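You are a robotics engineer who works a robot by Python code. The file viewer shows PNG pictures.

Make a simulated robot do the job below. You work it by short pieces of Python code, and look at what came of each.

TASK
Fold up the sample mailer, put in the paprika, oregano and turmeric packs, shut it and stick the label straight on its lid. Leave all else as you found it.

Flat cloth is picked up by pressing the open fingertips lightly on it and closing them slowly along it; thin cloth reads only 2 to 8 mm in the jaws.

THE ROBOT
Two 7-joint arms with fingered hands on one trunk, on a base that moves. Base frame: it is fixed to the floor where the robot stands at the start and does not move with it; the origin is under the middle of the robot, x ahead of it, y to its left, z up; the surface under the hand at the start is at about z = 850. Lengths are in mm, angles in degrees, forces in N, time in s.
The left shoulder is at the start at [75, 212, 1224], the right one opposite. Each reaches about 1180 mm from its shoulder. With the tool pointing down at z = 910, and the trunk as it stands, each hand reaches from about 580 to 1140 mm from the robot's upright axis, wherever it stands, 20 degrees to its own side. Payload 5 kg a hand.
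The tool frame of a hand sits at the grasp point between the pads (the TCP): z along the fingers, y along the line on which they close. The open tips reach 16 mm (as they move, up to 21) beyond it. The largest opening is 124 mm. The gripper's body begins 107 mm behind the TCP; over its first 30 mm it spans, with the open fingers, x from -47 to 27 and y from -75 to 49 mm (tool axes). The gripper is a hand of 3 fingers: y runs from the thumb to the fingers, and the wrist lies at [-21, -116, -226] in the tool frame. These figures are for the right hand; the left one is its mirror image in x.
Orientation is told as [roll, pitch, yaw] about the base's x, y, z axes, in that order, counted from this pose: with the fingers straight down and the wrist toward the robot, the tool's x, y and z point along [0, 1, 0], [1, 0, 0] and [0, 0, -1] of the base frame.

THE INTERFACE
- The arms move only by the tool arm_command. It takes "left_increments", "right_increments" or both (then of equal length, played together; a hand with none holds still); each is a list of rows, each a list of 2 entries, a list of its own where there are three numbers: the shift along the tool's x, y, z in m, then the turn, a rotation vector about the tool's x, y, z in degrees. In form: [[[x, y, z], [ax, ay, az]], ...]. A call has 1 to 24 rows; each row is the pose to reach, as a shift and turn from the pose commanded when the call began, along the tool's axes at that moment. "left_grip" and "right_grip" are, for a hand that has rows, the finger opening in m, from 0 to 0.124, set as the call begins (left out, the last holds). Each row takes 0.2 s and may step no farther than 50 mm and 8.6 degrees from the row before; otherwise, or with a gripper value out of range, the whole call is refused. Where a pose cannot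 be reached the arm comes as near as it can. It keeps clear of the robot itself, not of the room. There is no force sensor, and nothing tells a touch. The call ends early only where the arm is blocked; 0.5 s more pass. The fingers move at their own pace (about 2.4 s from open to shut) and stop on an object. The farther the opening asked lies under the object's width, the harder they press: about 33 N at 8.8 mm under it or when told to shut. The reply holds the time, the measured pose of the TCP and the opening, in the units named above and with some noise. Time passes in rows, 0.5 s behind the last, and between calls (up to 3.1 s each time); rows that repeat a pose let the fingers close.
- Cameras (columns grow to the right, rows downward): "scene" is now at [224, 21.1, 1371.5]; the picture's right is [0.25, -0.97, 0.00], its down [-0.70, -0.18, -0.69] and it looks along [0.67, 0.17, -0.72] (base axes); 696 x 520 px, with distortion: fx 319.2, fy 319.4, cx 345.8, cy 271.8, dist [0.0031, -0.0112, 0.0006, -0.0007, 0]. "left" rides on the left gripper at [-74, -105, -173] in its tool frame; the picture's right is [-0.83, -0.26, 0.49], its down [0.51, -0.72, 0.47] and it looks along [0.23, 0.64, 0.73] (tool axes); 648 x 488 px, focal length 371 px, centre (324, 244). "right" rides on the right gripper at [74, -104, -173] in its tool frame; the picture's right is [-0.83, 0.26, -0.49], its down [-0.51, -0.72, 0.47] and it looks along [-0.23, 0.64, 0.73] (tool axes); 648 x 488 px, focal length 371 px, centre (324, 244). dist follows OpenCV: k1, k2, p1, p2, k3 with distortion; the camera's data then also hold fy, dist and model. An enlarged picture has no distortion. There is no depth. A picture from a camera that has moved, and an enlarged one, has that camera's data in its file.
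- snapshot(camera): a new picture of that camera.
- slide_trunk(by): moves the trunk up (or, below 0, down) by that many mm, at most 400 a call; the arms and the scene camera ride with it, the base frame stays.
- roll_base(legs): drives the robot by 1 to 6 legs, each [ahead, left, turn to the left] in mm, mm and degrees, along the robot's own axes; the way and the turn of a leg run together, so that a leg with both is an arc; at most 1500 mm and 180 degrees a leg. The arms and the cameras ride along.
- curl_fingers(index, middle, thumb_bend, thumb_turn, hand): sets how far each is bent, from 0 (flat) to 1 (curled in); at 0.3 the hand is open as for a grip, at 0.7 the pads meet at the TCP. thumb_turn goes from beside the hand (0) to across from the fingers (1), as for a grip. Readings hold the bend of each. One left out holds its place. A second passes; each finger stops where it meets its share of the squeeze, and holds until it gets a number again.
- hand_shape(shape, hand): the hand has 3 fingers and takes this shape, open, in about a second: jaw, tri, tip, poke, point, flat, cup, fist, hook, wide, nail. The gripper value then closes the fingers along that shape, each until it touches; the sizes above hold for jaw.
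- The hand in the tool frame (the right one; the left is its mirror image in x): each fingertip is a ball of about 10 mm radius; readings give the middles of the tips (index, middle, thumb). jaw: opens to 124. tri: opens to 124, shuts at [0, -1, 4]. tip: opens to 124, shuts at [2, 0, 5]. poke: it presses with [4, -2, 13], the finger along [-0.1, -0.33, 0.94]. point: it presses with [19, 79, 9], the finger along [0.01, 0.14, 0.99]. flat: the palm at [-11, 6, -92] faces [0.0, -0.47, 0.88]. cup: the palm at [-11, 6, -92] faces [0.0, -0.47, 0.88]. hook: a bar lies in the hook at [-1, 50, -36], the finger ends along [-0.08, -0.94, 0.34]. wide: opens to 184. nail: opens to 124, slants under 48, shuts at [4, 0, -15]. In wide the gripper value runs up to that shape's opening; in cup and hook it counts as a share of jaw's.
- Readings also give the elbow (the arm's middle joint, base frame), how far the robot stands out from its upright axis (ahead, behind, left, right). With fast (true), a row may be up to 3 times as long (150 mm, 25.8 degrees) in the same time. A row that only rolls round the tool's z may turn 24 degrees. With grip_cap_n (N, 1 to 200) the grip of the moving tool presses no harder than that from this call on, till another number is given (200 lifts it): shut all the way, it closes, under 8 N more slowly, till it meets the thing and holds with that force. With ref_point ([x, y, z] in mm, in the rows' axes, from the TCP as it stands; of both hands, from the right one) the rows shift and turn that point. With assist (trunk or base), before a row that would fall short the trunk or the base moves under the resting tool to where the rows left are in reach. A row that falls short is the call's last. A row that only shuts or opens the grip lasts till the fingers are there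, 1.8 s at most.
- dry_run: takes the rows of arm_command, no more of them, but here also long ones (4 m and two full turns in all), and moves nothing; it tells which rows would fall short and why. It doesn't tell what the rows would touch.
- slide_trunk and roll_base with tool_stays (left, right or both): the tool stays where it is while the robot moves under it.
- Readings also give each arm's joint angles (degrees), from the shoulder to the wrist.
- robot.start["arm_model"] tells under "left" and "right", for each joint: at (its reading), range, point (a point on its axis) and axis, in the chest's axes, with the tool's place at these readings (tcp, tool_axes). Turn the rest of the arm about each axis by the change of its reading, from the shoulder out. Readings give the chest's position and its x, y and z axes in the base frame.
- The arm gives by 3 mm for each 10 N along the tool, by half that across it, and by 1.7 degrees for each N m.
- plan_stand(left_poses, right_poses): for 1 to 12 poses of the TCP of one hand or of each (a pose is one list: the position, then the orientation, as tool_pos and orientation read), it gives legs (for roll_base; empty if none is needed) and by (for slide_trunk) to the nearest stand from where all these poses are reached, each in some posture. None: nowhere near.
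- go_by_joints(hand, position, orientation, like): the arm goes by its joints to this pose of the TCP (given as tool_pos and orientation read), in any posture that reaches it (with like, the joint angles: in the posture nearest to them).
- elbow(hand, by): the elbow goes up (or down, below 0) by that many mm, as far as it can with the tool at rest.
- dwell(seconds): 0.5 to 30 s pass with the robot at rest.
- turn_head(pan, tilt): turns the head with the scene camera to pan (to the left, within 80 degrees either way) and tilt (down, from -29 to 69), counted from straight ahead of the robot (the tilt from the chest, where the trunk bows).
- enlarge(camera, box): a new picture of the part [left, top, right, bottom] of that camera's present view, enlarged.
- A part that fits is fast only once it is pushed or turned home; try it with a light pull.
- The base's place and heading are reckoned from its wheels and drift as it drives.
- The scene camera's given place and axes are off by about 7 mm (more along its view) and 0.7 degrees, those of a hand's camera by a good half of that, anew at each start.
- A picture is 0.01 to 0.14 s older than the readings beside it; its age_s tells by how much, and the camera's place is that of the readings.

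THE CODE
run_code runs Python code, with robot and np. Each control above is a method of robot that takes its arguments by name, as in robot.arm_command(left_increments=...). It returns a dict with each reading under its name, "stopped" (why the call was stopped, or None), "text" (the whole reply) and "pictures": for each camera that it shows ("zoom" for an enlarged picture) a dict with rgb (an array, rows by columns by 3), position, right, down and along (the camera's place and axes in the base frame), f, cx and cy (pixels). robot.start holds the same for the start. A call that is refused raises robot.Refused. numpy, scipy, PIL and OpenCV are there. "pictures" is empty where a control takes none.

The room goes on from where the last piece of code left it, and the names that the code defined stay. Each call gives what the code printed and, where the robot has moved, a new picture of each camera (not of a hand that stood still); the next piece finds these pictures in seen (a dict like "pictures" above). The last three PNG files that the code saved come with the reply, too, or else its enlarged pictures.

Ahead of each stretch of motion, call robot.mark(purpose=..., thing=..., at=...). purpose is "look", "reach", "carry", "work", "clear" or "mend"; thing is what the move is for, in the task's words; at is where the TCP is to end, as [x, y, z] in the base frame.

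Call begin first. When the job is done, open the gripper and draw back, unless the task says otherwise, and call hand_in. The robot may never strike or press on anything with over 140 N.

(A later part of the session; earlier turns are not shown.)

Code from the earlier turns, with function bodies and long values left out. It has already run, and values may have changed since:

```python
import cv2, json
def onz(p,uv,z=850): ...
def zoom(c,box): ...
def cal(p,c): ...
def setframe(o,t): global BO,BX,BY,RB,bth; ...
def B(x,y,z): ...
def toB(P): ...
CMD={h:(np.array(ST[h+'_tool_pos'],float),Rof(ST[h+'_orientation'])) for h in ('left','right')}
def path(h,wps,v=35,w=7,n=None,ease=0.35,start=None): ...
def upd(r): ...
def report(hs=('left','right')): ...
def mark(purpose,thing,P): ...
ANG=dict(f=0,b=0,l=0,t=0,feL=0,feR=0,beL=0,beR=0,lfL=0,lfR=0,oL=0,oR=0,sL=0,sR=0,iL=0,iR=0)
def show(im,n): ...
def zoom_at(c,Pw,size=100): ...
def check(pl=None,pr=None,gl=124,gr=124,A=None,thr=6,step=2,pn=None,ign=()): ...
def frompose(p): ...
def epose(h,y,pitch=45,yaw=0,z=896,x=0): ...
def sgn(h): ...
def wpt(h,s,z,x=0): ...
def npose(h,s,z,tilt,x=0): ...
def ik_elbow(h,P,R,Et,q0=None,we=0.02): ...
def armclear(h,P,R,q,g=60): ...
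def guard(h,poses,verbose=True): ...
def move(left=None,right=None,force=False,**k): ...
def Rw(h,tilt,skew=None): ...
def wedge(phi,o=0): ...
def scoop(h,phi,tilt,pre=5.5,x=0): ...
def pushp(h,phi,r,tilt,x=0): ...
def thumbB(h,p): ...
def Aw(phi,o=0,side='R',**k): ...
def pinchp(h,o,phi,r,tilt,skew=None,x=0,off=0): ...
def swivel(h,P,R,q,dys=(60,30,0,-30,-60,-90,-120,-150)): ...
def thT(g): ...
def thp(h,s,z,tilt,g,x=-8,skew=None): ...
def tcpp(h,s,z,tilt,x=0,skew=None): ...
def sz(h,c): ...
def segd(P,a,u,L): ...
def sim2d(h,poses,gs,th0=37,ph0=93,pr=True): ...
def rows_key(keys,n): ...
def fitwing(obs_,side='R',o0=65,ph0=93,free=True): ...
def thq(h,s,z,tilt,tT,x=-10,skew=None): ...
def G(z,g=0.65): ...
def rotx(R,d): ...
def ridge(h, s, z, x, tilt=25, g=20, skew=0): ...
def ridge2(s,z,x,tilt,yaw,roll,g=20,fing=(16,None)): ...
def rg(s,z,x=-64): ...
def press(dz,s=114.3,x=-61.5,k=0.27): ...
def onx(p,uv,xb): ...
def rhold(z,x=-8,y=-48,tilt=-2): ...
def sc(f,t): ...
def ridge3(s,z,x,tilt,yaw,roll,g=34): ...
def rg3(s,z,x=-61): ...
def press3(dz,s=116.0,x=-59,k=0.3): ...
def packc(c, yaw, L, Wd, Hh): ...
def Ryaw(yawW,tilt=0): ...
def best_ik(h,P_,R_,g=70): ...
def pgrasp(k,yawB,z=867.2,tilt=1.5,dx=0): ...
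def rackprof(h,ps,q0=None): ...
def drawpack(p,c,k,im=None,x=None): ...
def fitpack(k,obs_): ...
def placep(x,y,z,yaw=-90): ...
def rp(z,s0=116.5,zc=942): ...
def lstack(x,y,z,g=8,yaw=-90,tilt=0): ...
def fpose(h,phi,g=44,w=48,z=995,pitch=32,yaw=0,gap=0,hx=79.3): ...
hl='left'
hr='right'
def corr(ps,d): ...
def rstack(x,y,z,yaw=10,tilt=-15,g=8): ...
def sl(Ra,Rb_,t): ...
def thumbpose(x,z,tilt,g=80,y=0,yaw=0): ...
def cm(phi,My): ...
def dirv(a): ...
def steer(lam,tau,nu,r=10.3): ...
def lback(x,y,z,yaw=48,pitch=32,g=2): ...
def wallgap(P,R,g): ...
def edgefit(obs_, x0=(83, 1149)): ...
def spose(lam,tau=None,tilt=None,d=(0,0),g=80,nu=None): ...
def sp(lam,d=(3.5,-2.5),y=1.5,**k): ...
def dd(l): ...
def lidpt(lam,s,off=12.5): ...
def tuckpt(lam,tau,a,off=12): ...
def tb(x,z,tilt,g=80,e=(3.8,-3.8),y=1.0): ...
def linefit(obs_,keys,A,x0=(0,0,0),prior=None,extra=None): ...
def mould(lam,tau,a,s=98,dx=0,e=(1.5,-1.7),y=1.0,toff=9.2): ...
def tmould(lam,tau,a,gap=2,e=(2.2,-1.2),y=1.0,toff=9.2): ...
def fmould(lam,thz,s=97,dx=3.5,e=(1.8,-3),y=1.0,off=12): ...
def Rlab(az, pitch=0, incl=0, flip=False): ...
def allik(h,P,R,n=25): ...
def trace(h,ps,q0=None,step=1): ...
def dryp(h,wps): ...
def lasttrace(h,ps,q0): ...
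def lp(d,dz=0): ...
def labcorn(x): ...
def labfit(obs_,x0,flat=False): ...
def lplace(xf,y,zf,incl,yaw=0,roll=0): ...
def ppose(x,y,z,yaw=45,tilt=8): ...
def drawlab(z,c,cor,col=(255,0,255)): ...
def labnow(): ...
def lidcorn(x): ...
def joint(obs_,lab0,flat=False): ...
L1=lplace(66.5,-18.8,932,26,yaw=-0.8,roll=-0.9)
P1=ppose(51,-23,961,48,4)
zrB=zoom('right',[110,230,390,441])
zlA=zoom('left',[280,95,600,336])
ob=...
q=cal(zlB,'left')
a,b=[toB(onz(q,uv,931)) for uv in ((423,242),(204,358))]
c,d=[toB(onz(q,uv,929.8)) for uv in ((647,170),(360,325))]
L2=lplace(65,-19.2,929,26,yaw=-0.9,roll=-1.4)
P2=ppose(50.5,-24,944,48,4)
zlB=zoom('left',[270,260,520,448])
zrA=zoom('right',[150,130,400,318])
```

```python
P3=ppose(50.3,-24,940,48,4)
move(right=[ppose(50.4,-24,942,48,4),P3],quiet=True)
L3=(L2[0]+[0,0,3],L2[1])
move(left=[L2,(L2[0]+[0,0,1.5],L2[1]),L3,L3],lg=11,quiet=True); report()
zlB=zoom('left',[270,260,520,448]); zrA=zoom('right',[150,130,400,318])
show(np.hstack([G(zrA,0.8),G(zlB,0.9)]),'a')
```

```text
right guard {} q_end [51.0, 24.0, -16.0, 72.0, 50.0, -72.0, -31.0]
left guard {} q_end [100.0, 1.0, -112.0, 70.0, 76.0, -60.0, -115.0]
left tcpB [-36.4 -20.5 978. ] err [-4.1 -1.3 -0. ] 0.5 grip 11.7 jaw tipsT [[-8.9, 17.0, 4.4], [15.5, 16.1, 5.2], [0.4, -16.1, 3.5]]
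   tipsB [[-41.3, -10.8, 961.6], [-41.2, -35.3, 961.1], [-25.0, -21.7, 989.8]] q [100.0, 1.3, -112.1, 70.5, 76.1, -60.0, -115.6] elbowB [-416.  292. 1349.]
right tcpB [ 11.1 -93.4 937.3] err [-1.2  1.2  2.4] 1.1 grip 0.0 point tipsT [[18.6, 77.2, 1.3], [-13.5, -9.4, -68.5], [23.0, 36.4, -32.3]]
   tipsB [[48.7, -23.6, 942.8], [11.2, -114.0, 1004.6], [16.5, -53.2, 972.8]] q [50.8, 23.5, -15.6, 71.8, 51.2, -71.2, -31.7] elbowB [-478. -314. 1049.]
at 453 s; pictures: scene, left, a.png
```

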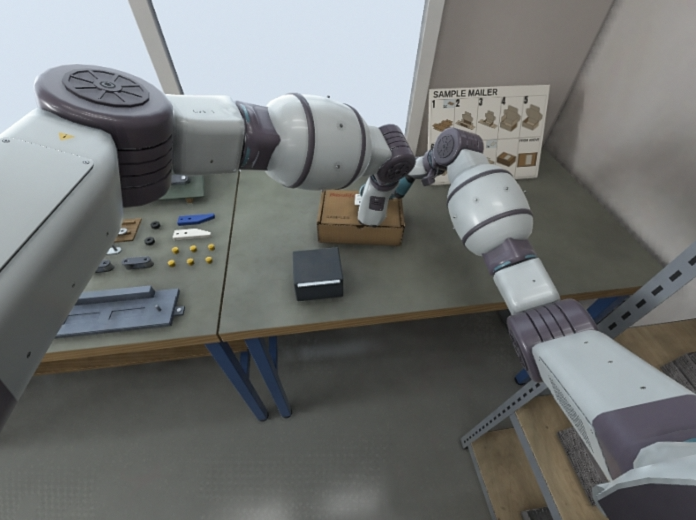

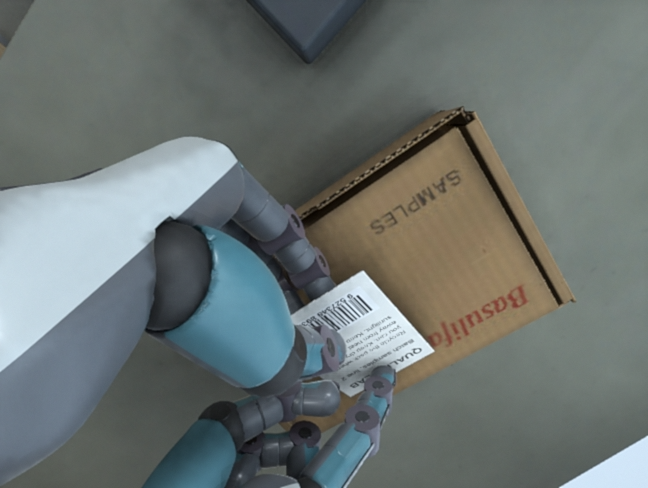

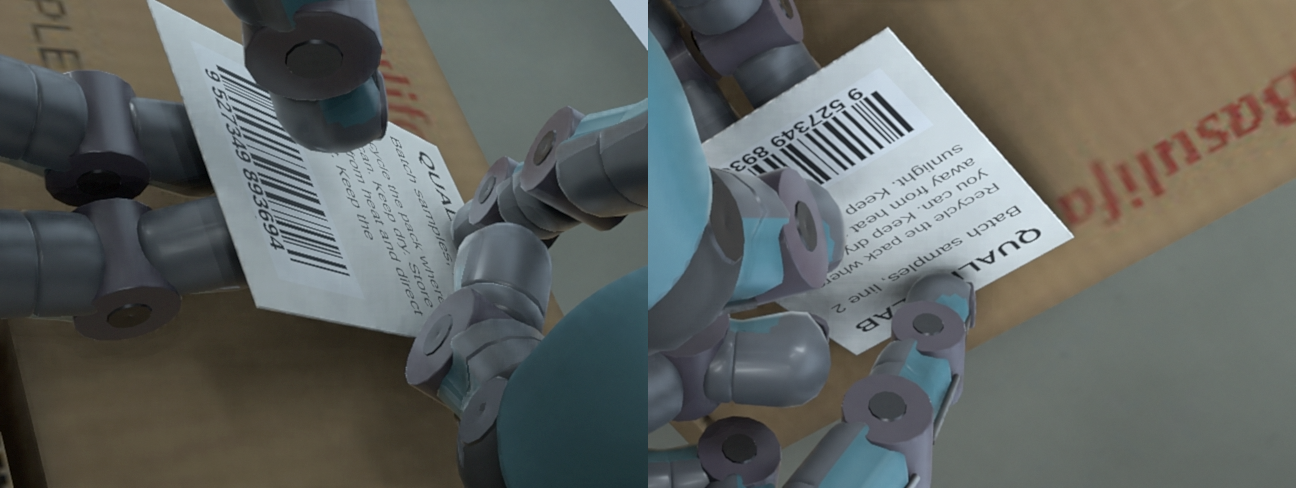

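```python
mark('clear','label',L3[0]-BX*75)
pl=[(L3[0]-BX*d+[0,0,dz],L3[1]) for d,dz in ((3,0),(8,0),(14,0),(21,0),(29,0),(38,0),(50,1),(63,3),(75,6))]
pr=[ppose(50.3,-24,z,48,4) for z in (939.6,939,938.3,937.5,936.5,935.5,935,934.5,934.5)]
move(left=pl,right=pr,quiet=True); report()
zlB=zoom('left',[250,220,600,483]); zrA=zoom('right',[60,50,420,321])
show(np.hstack([G(zrA,0.8),G(zlB,0.9)]),'a')
```

```text
left guard {} q_end [103.0, 6.0, -113.0, 85.0, 71.0, -62.0, -104.0]
right guard {} q_end [51.0, 23.0, -16.0, 71.0, 50.0, -71.0, -32.0]
left tcpB [-111.9  -17.4  985.5] err [-4.6  1.8  1.5] 0.4 grip 11.6 jaw tipsT [[-7.6, 15.5, 4.5], [14.9, 14.9, 4.6], [0.4, -16.1, 3.5]]
   tipsB [[-116.0, -9.1, 970.2], [-116.5, -31.6, 969.9], [-100.4, -18.6, 997.3]] q [102.7, 5.8, -113.4, 85.9, 71.5, -62.0, -104.0] elbowB [-423.  327. 1370.]
right tcpB [ 10.9 -93.4 930.2] err [-1.4  1.1  0.8] 1.0 grip 119.1 point tipsT [[19.4, 78.7, -0.2], [-13.5, -9.4, -68.5], [23.0, 36.4, -32.3]]
   tipsB [[48.6, -22.0, 937.1], [11.3, -114.0, 997.6], [16.2, -53.2, 965.6]] q [50.5, 23.4, -15.7, 71.2, 51.3, -70.8, -32.2] elbowB [-482. -313. 1050.]
at 455 s; pictures: scene, right, left, a.png
```

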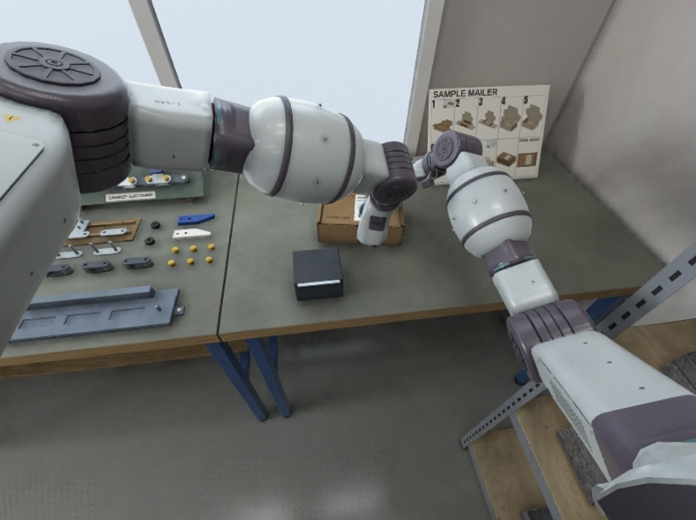

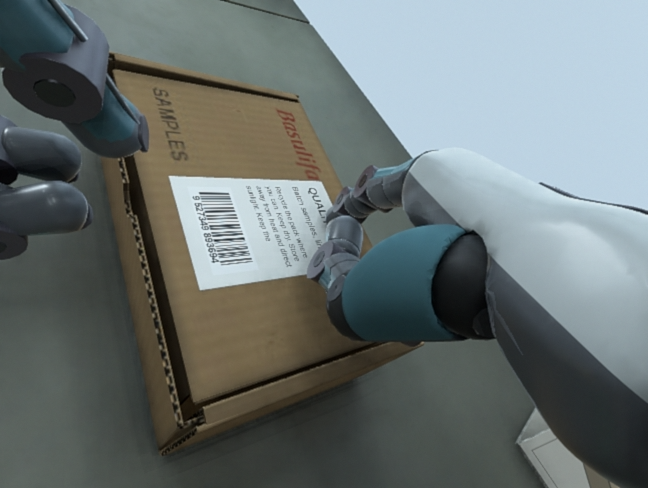

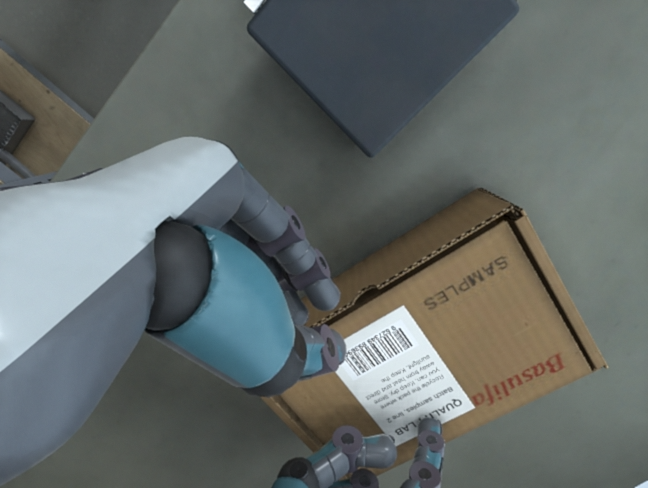

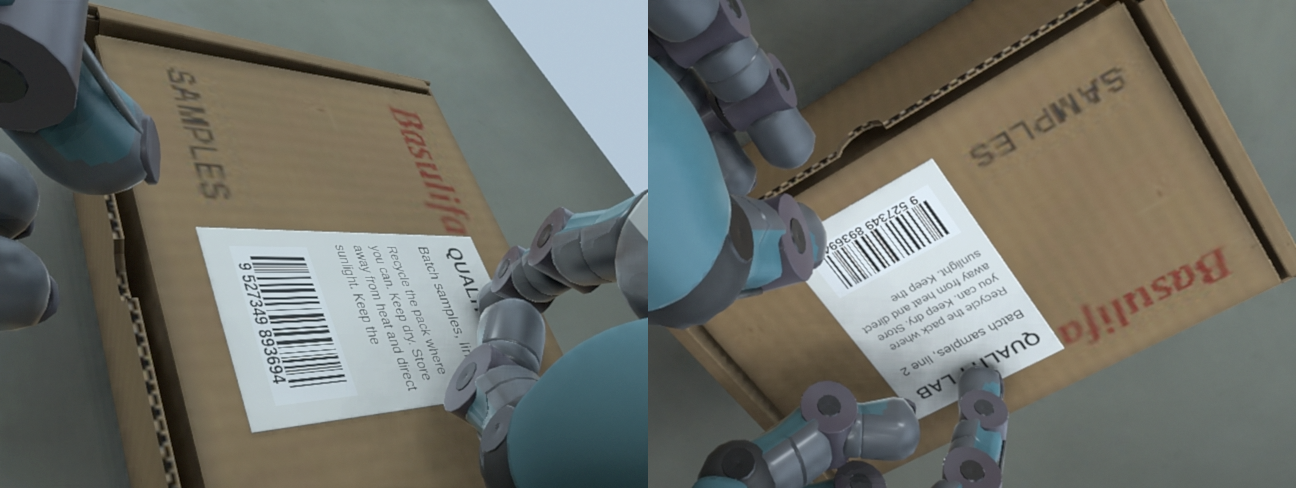

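```python
plf=zoom('left',[290,180,620,428]); prf=zoom('right',[100,230,340,411]); show(np.hstack([G(prf,0.8),G(plf,0.9)]),'a')
ob=[(zrA,'right','lid',3,(96,35)),(zrA,'right','lid',0,(432,95)),(zrA,'right','lab',0,(196,227)),(zrA,'right','lab',3,(251,432)),(zrA,'right','lab',1,(471,237)),
    (zlB,'left','lid',3,(470,1)),(zlB,'left','lid',0,(636,281)),(zlB,'left','lab',0,(284,158)),(zlB,'left','lab',1,(415,347)),(zlB,'left','lab',2,(272,420))]
v=joint(ob,[-55,-21,929,0,0,0]); v=joint(ob,[-55,-21,929,0,0,0],flat=True)
```

```text
lid [ 5.400e+00 -1.000e-01 -2.000e-01  9.294e+02  4.300e+00] label [-5.610e+01 -1.930e+01  9.256e+02 -1.400e+00 -2.200e+00 -3.000e-01]
res [0.5, 0.7, 0.4, 0.5, 0.5, 0.3, 0.3, 0.1, 0.6, 0.9] cam [-1.7, -0.1, 1.0, 0.2, 0.1, -0.2, 1.7, 0.1, 0.7, 0.0, -0.2, -0.0, 0.0, 0.0, 0.0, 0.0, 0.0, 0.0]
label in lid frame [[-60.7, 18.7, 925.4], [53.5, 16.4, 929.8], [51.9, -59.8, 930.2], [-62.2, -57.5, 925.8]] yaw -1.15
lid [ 5.100e+00  3.000e-01 -3.000e-01  9.294e+02  4.700e+00] label [-56.2 -19.  925.6  -1.3  -1.9  -0. ]
res [0.5, 0.7, 0.2, 0.6, 0.7, 0.1, 0.3, 0.2, 0.6, 0.9] cam [-1.6, -0.3, 1.0, 0.3, 0.2, -0.2, 1.6, 0.3, 0.6, 0.0, -0.2, -0.0, 0.0, 0.0, 0.0, 0.0, 0.0, 0.0]
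label in lid frame [[-60.6, 18.5, 925.6], [53.7, 16.5, 929.4], [52.3, -59.7, 929.4], [-61.9, -57.7, 925.7]] yaw -1.01
at 455 s; pictures: a.png
```

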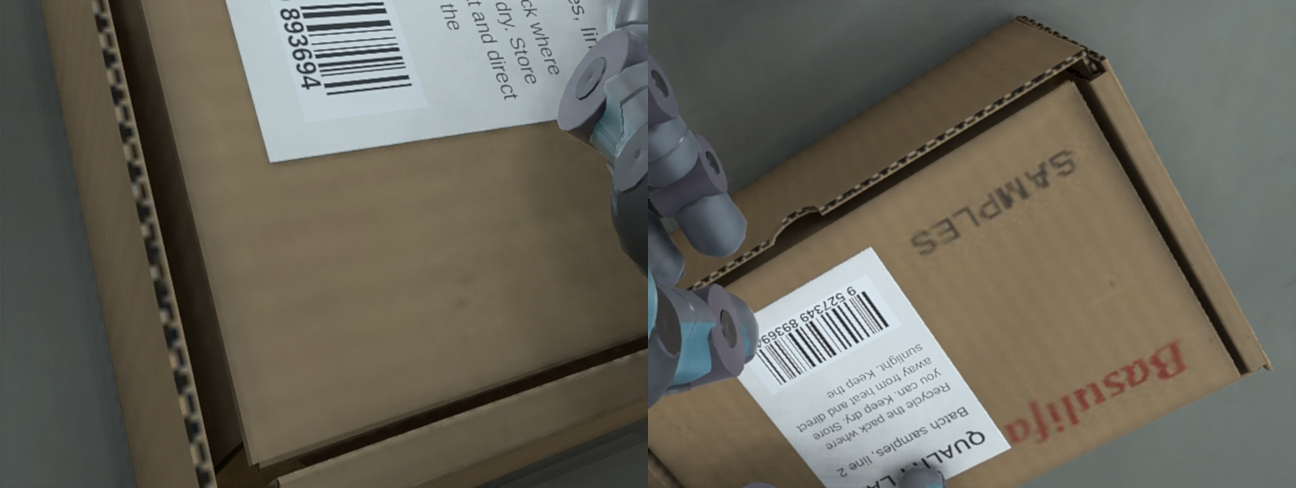

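```python
def zc(x): return 938.3+(x-48)*0.03
def press(x,y,yaw,ov=8): return [ppose(x,y,zc(x)+dz,yaw,4) for dz in (3,-3,-ov,-ov,-1)]
LFIN=(B(-215,170,1075),Rlab(0,20))
pl=path(hl,[(B(-150,20,1020),CMD[hl][1]),LFIN],v=26,w=4)
pr=[ppose(50.3,-24,z,48,4) for z in (932,929.5,929.5,929.5,929.5,936,944)]
spots=[(44,-47,42),(44,4,33),(2,-21,24),(-41,5,15),(-41,-46,8)]
last=(50.3,-24,48)
for x,y,yaw in spots:
    pr+=[ppose(last[0]+(x-last[0])*t,last[1]+(y-last[1])*t,zc(x)+dz,last[2]+(yaw-last[2])*t,4) for t,dz in ((0.2,9),(0.6,12),(0.95,9))]+press(x+1.5,y-1,yaw); last=(x+1.5,y-1,yaw)
pr+=[ppose(*last[:2],zc(last[0])+8,last[2],4)]
print(len(pl),len(pr)); check(pl=pl,pr=pr,gl=[11,70],gr=10,A=ANG,step=1,thr=40,ign=('/l','/t','/f','/b','/s','/o','/i')); print(rackprof(hr,pr)[::4])
print(dryp(hl,pl)['text'][:60],dryp(hr,pr[::2])['text'][:60])
```

```text
11 48
n 48 {}
   left [112.0, 34.0, -117.0, 120.0, 52.0, -63.0, -90.0] elbow [-529.  532. 1432.]
   right [33.0, 19.0, -13.0, 105.0, 12.0, -82.0, 19.0] elbow [-592. -300.  957.]
[(85, -70), (85, -70), (75, -72), (73, -70), (90, -71), (108, -70), (100, -74), (100, -73), (116, -78), (130, -78), (123, -82), (119, -80)]
every row is in reach
left fingertips at the last pose, as n right hand would fall short: row 17, 18, 19, 20, 21, 22, 23,
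at 455 s; pictures: scene
```

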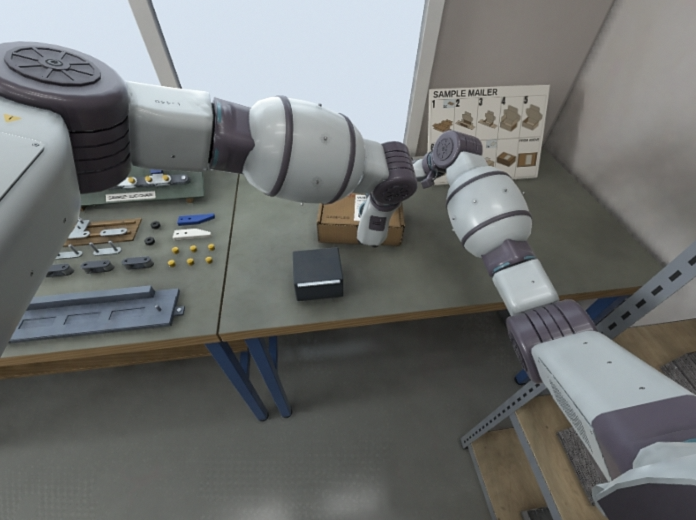

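```python
mark('work','label',ppose(50.3,-24,930,48,4)[0])
first=[ppose(50.3,-24,z,48,4) for z in (933,931,929.5,929.5,929.5,929.5,929.5,929.5,929.5,929.5,929.5)]
move(left=pl,right=first,lg=70,quiet=True); report()
print(dryp(hr,pr[5::2])['text'][:300])
```

```text
left guard {} q_end [112.0, 34.0, -117.0, 120.0, 52.0, -63.0, -90.0]
right guard {} q_end [51.0, 23.0, -16.0, 71.0, 50.0, -71.0, -32.0]
left tcpB [-217.2  168.8 1074.4] err [-2.2 -1.2 -0.6] 0.5 grip 67.4 jaw tipsT [[-9.5, 44.9, 5.3], [15.3, 45.3, 3.6], [-0.5, -46.7, 4.4]]
   tipsB [[-227.7, 178.4, 1030.4], [-229.6, 153.6, 1030.6], [-197.0, 169.1, 1116.7]] q [112.5, 33.3, -118.0, 120.3, 52.1, -62.1, -89.6] elbowB [-529.  527. 1438.]
right tcpB [ 11.7 -92.8 927.7] err [-0.7  1.7  3.3] 1.7 grip 119.1 point tipsT [[19.4, 78.7, -0.2], [-13.5, -9.4, -68.5], [23.0, 36.4, -32.3]]
   tipsB [[49.5, -21.6, 935.8], [11.6, -114.2, 994.8], [16.9, -53.1, 963.6]] q [50.0, 23.3, -15.3, 71.3, 51.6, -70.0, -32.5] elbowB [-487. -311. 1047.]
every row is in reach
right fingertips at the last pose, as now bent (base frame): [[710.0, 107.0, 945.0], [630.0, 53.0, 1007.0], [668.0, 100.0, 973.0]]
at 458 s; pictures: scene, left
```

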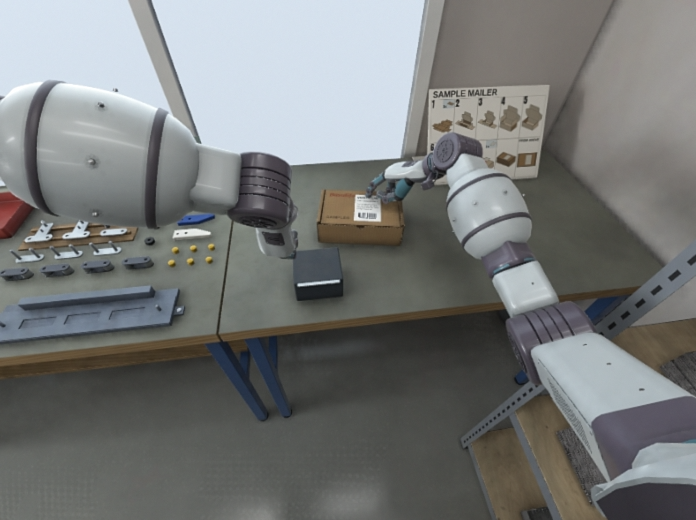

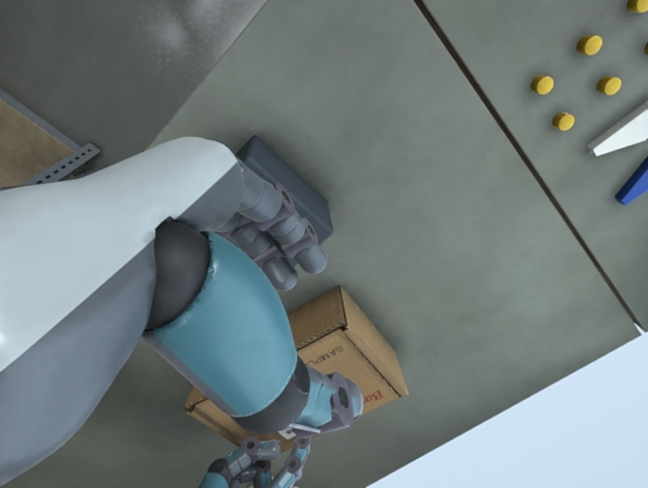

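```python
pr=[ppose(50.3,-24,z,48,4) for z in (935,943)]; last=(50.3,-24,48)
for x,y,yaw in spots:
    pr+=[ppose(last[0]+(x-last[0])*t,last[1]+(y-last[1])*t,zc(x)+dz,last[2]+(yaw-last[2])*t,4) for t,dz in ((0.2,9),(0.6,12),(0.95,9))]+press(x+1.5,y-1,yaw,10); last=(x+1.5,y-1,yaw)
pr+=[ppose(*last[:2],zc(last[0])+8,last[2],4)]
mark('work','label',pr[-3][0])
k=2+8*3+1   # split between presses, with the finger in the air
move(right=pr[:19],quiet=True); move(right=pr[19:],quiet=True); report(['right'])
zs=zoom_at('scene',B(0,-10,925),110); show(G(zs,0.85),'a')
```

```text
right guard {} q_end [45.0, 21.0, -16.0, 84.0, 33.0, -72.0, -7.0]
right guard {} q_end [33.0, 19.0, -14.0, 105.0, 12.0, -82.0, 20.0]
right tcpB [-114.6  -75.6  938.6] err [-0.7  1.   0.1] 0.6 grip 119.1 point tipsT [[19.5, 76.8, -0.1], [-13.5, -9.4, -68.5], [23.0, 36.4, -32.3]]
   tipsB [[-41.5, -45.8, 944.6], [-127.0, -91.6, 1006.1], [-84.2, -48.5, 973.7]] q [32.5, 19.7, -13.9, 104.8, 12.6, -81.5, 20.1] elbowB [-595. -307.  957.]
at 468 s; pictures: scene, right, a.png
```

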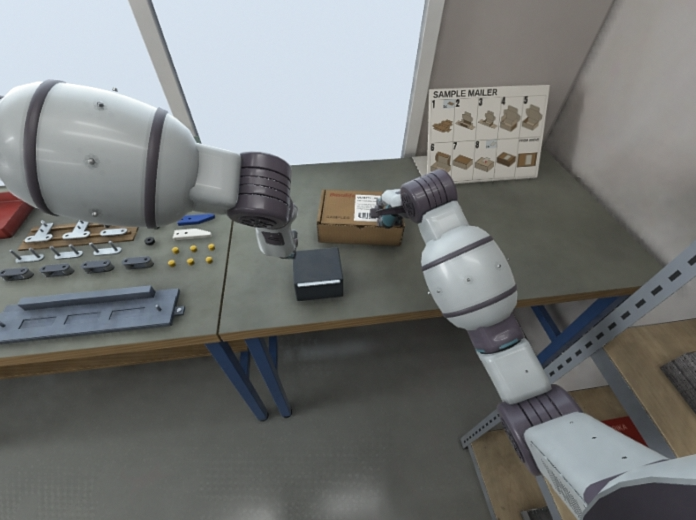

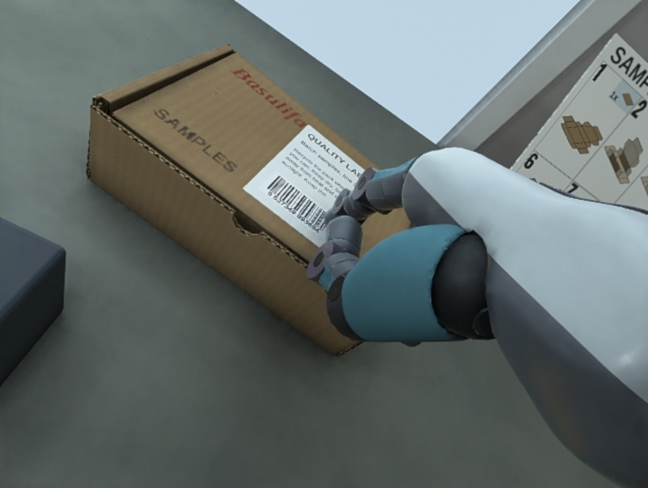

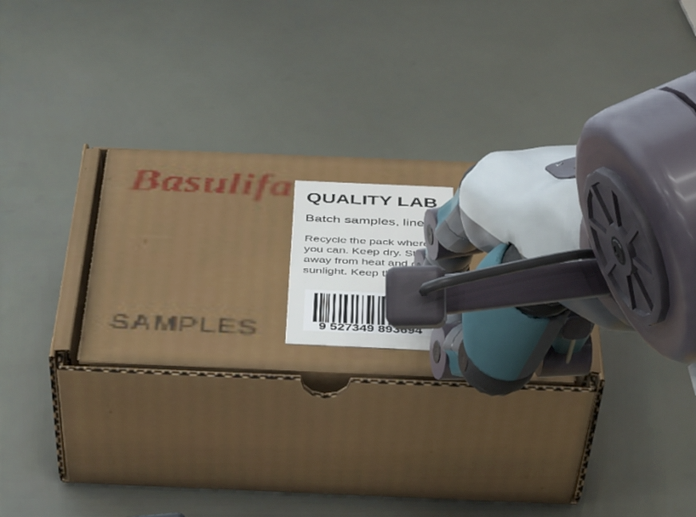

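```python
mark('work','label',ppose(2,-21,920,8,4)[0])
pr=[ppose(-30,-40,948,8,4),ppose(-12,-29,949,8,4),ppose(1,-22,946,8,4)]+[ppose(2,-21.5,z,8,4) for z in (939,932,926,921,919,919,919)]
move(right=pr,quiet=True); report(['right'])
zr=zoom('right',[40,20,400,291]); show(G(zr,0.8),'a')
```

```text
right guard {} q_end [37.0, 17.0, -16.0, 96.0, 11.0, -77.0, 20.0]
right tcpB [-74.1 -49.4 922.4] err [-1.7  1.8  8.5] 3.1 grip 0.0 point tipsT [[19.1, 80.7, -2.0], [-13.5, -9.4, -68.5], [23.0, 36.4, -32.3]]
   tipsB [[2.4, -19.6, 934.4], [-89.5, -66.4, 989.0], [-45.2, -22.8, 959.3]] q [35.3, 17.1, -15.5, 97.4, 10.3, -74.9, 20.1] elbowB [-576. -283.  965.]
at 470 s; pictures: scene, right, a.png
```

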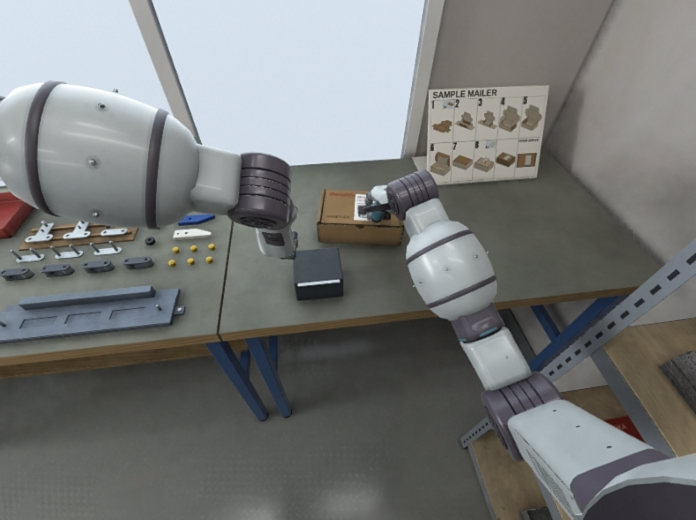

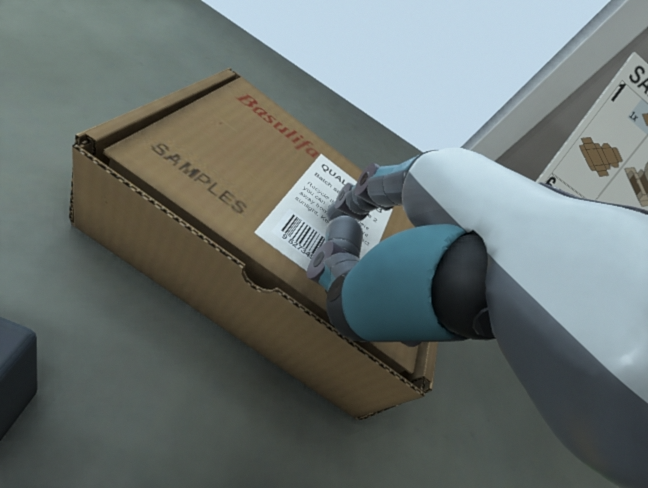

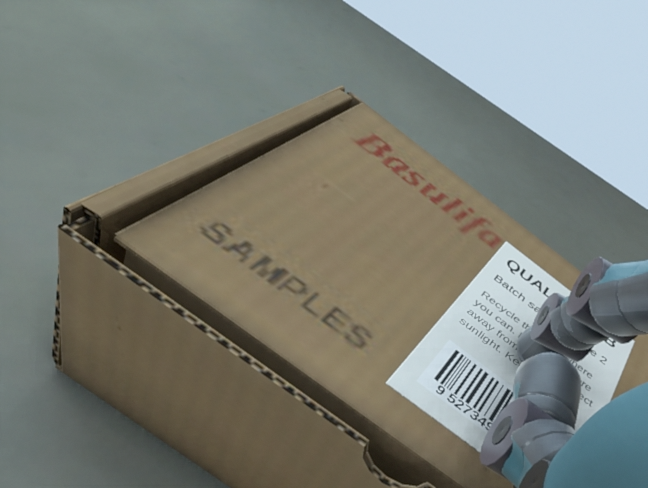

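```python
RF=ppose(-45,-120,1070,-4,10)
pr=[ppose(2,-21.5,z,8,4) for z in (926,935,946)]+path(hr,[ppose(-8,-45,1000,4,6),RF],v=24,start=ppose(2,-21.5,946,8,4))
print(rackprof(hr,pr))
mark('clear','mailer',RF[0])
move(right=pr,quiet=True); report(['right'])
zs=zoom_at('scene',B(0,0,915),110); show(G(zs,0.85),'a')
zr=zoom_at('right',B(-20,10,920),330); show(G(zr,0.8),'b')
```

```text
[(136, -77), (136, -78), (135, -79), (133, -81), (131, -83), (128, -85), (121, -86), (114, -88), (108, -90), (102, -91), (98, -92)]
right guard {} q_end [36.0, 21.0, -9.0, 115.0, 6.0, -93.0, 26.0]
right tcpB [-123.1 -132.7 1056.2] err [-0.1  0.9 -0.6] 0.7 grip 119.0 point tipsT [[18.6, 76.9, -0.7], [-13.5, -9.4, -68.5], [23.0, 36.4, -32.3]]
   tipsB [[-46.5, -119.5, 1070.7], [-145.4, -145.4, 1121.8], [-91.5, -112.3, 1094.7]] q [35.2, 21.1, -8.9, 115.3, 6.5, -92.7, 26.5] elbowB [-575. -316.  975.]
at 472 s; pictures: scene, right, a.png, b.png
```

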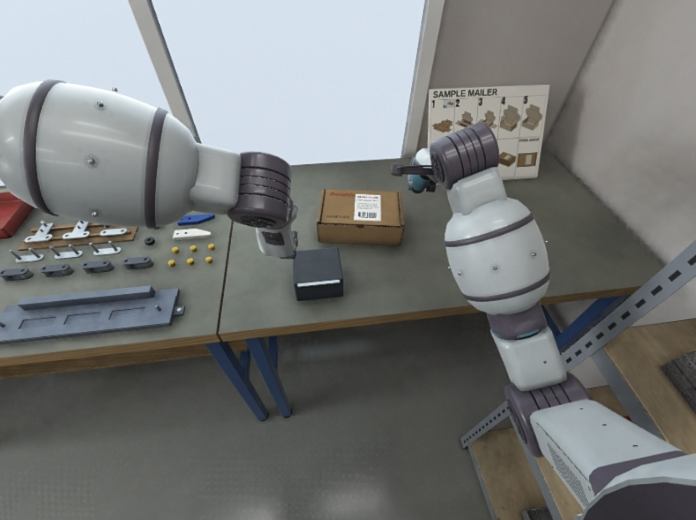

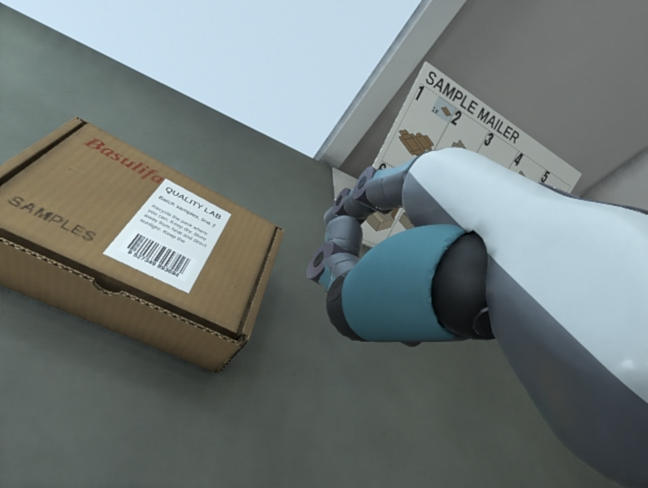

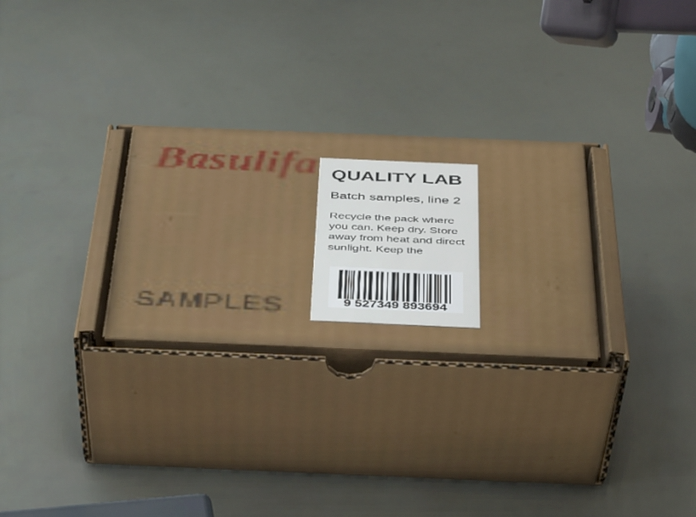

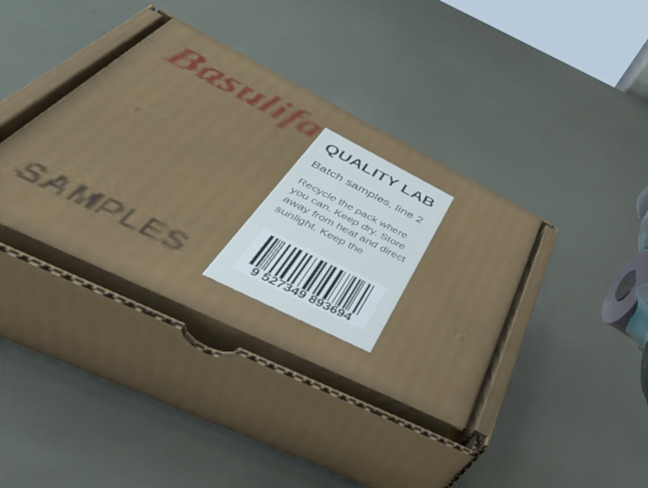

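```python
Hm=cv2.getPerspectiveTransform(np.float32([[132,127],[584,143],[598,359],[103,341]]),np.float32([[76.3,110.4],[76.3,-110.4],[-76.3,-110.4],[-76.3,110.4]]))
c=cv2.perspectiveTransform(np.float32([[[319,157],[477,163],[481,327],[310,321]]]),Hm)[0]; u=(c[0]+c[1]-c[2]-c[3]); w=(c[0]+c[3]-c[1]-c[2])
print(c.round(1).tolist(),'centre',c.mean(0).round(1),'yaw',np.degrees(np.arctan2(u[1],u[0])).round(1),np.degrees(np.arctan2(-w[0],w[1])).round(1))
upd(robot.hand_shape(shape='jaw',hand='right')); upd(robot.dwell(seconds=3))
zs2=zoom_at('scene',B(0,0,915),110); show(G(zs2,0.85),'a')
z1=zoom_at('right',B(-60,-110,915),150); z2=zoom_at('left',B(-50,110,915),150); show(np.hstack([G(z1,0.75),G(z2,0.85)]),'b')
```

```text
[[58.29999923706055, 18.399999618530273], [58.0, -58.0], [-58.099998474121094, -58.5], [-58.29999923706055, 18.600000381469727]] centre [ -0.  -19.9] yaw 0.1 -0.1
at 476 s; pictures: scene, a.png, b.png
```

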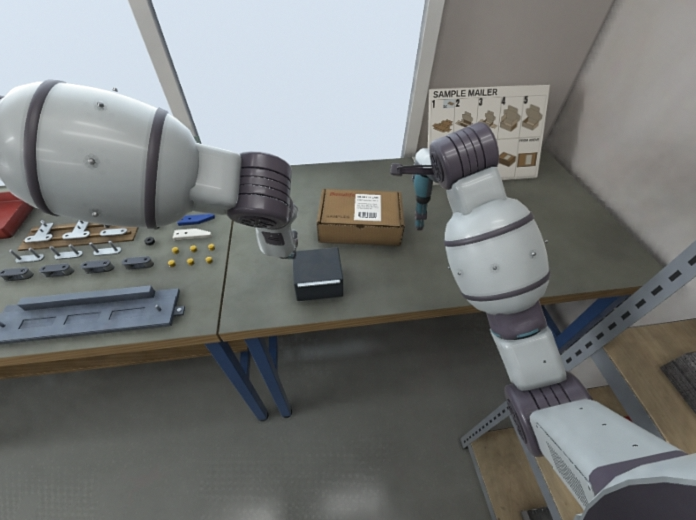

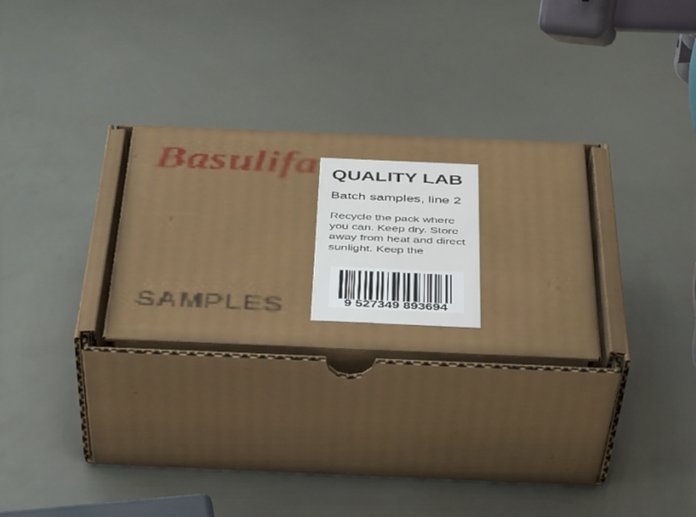

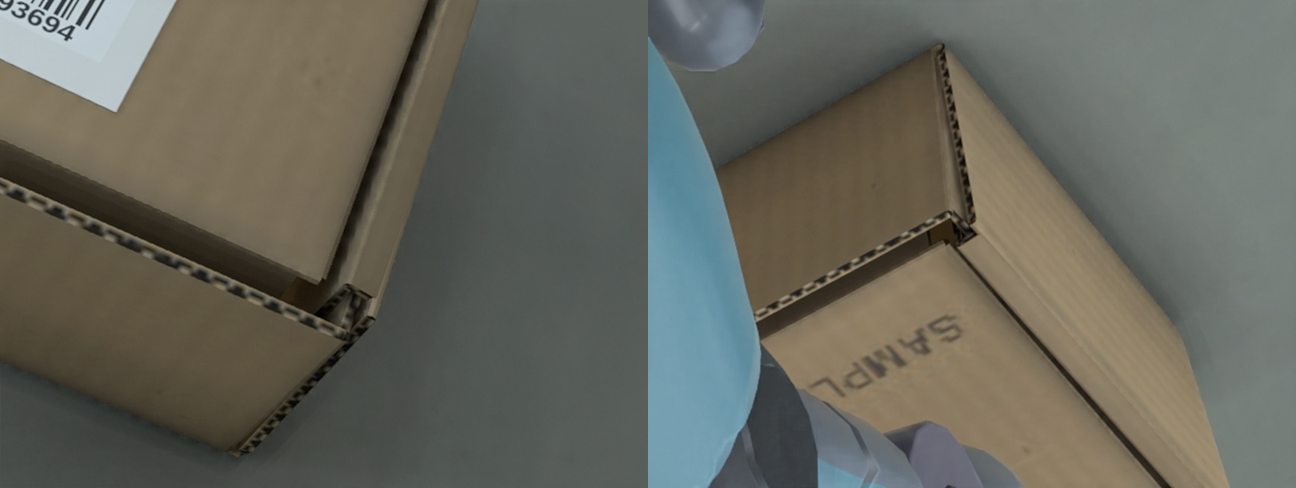

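Request:
hand_in()

```text
Handed in.
```

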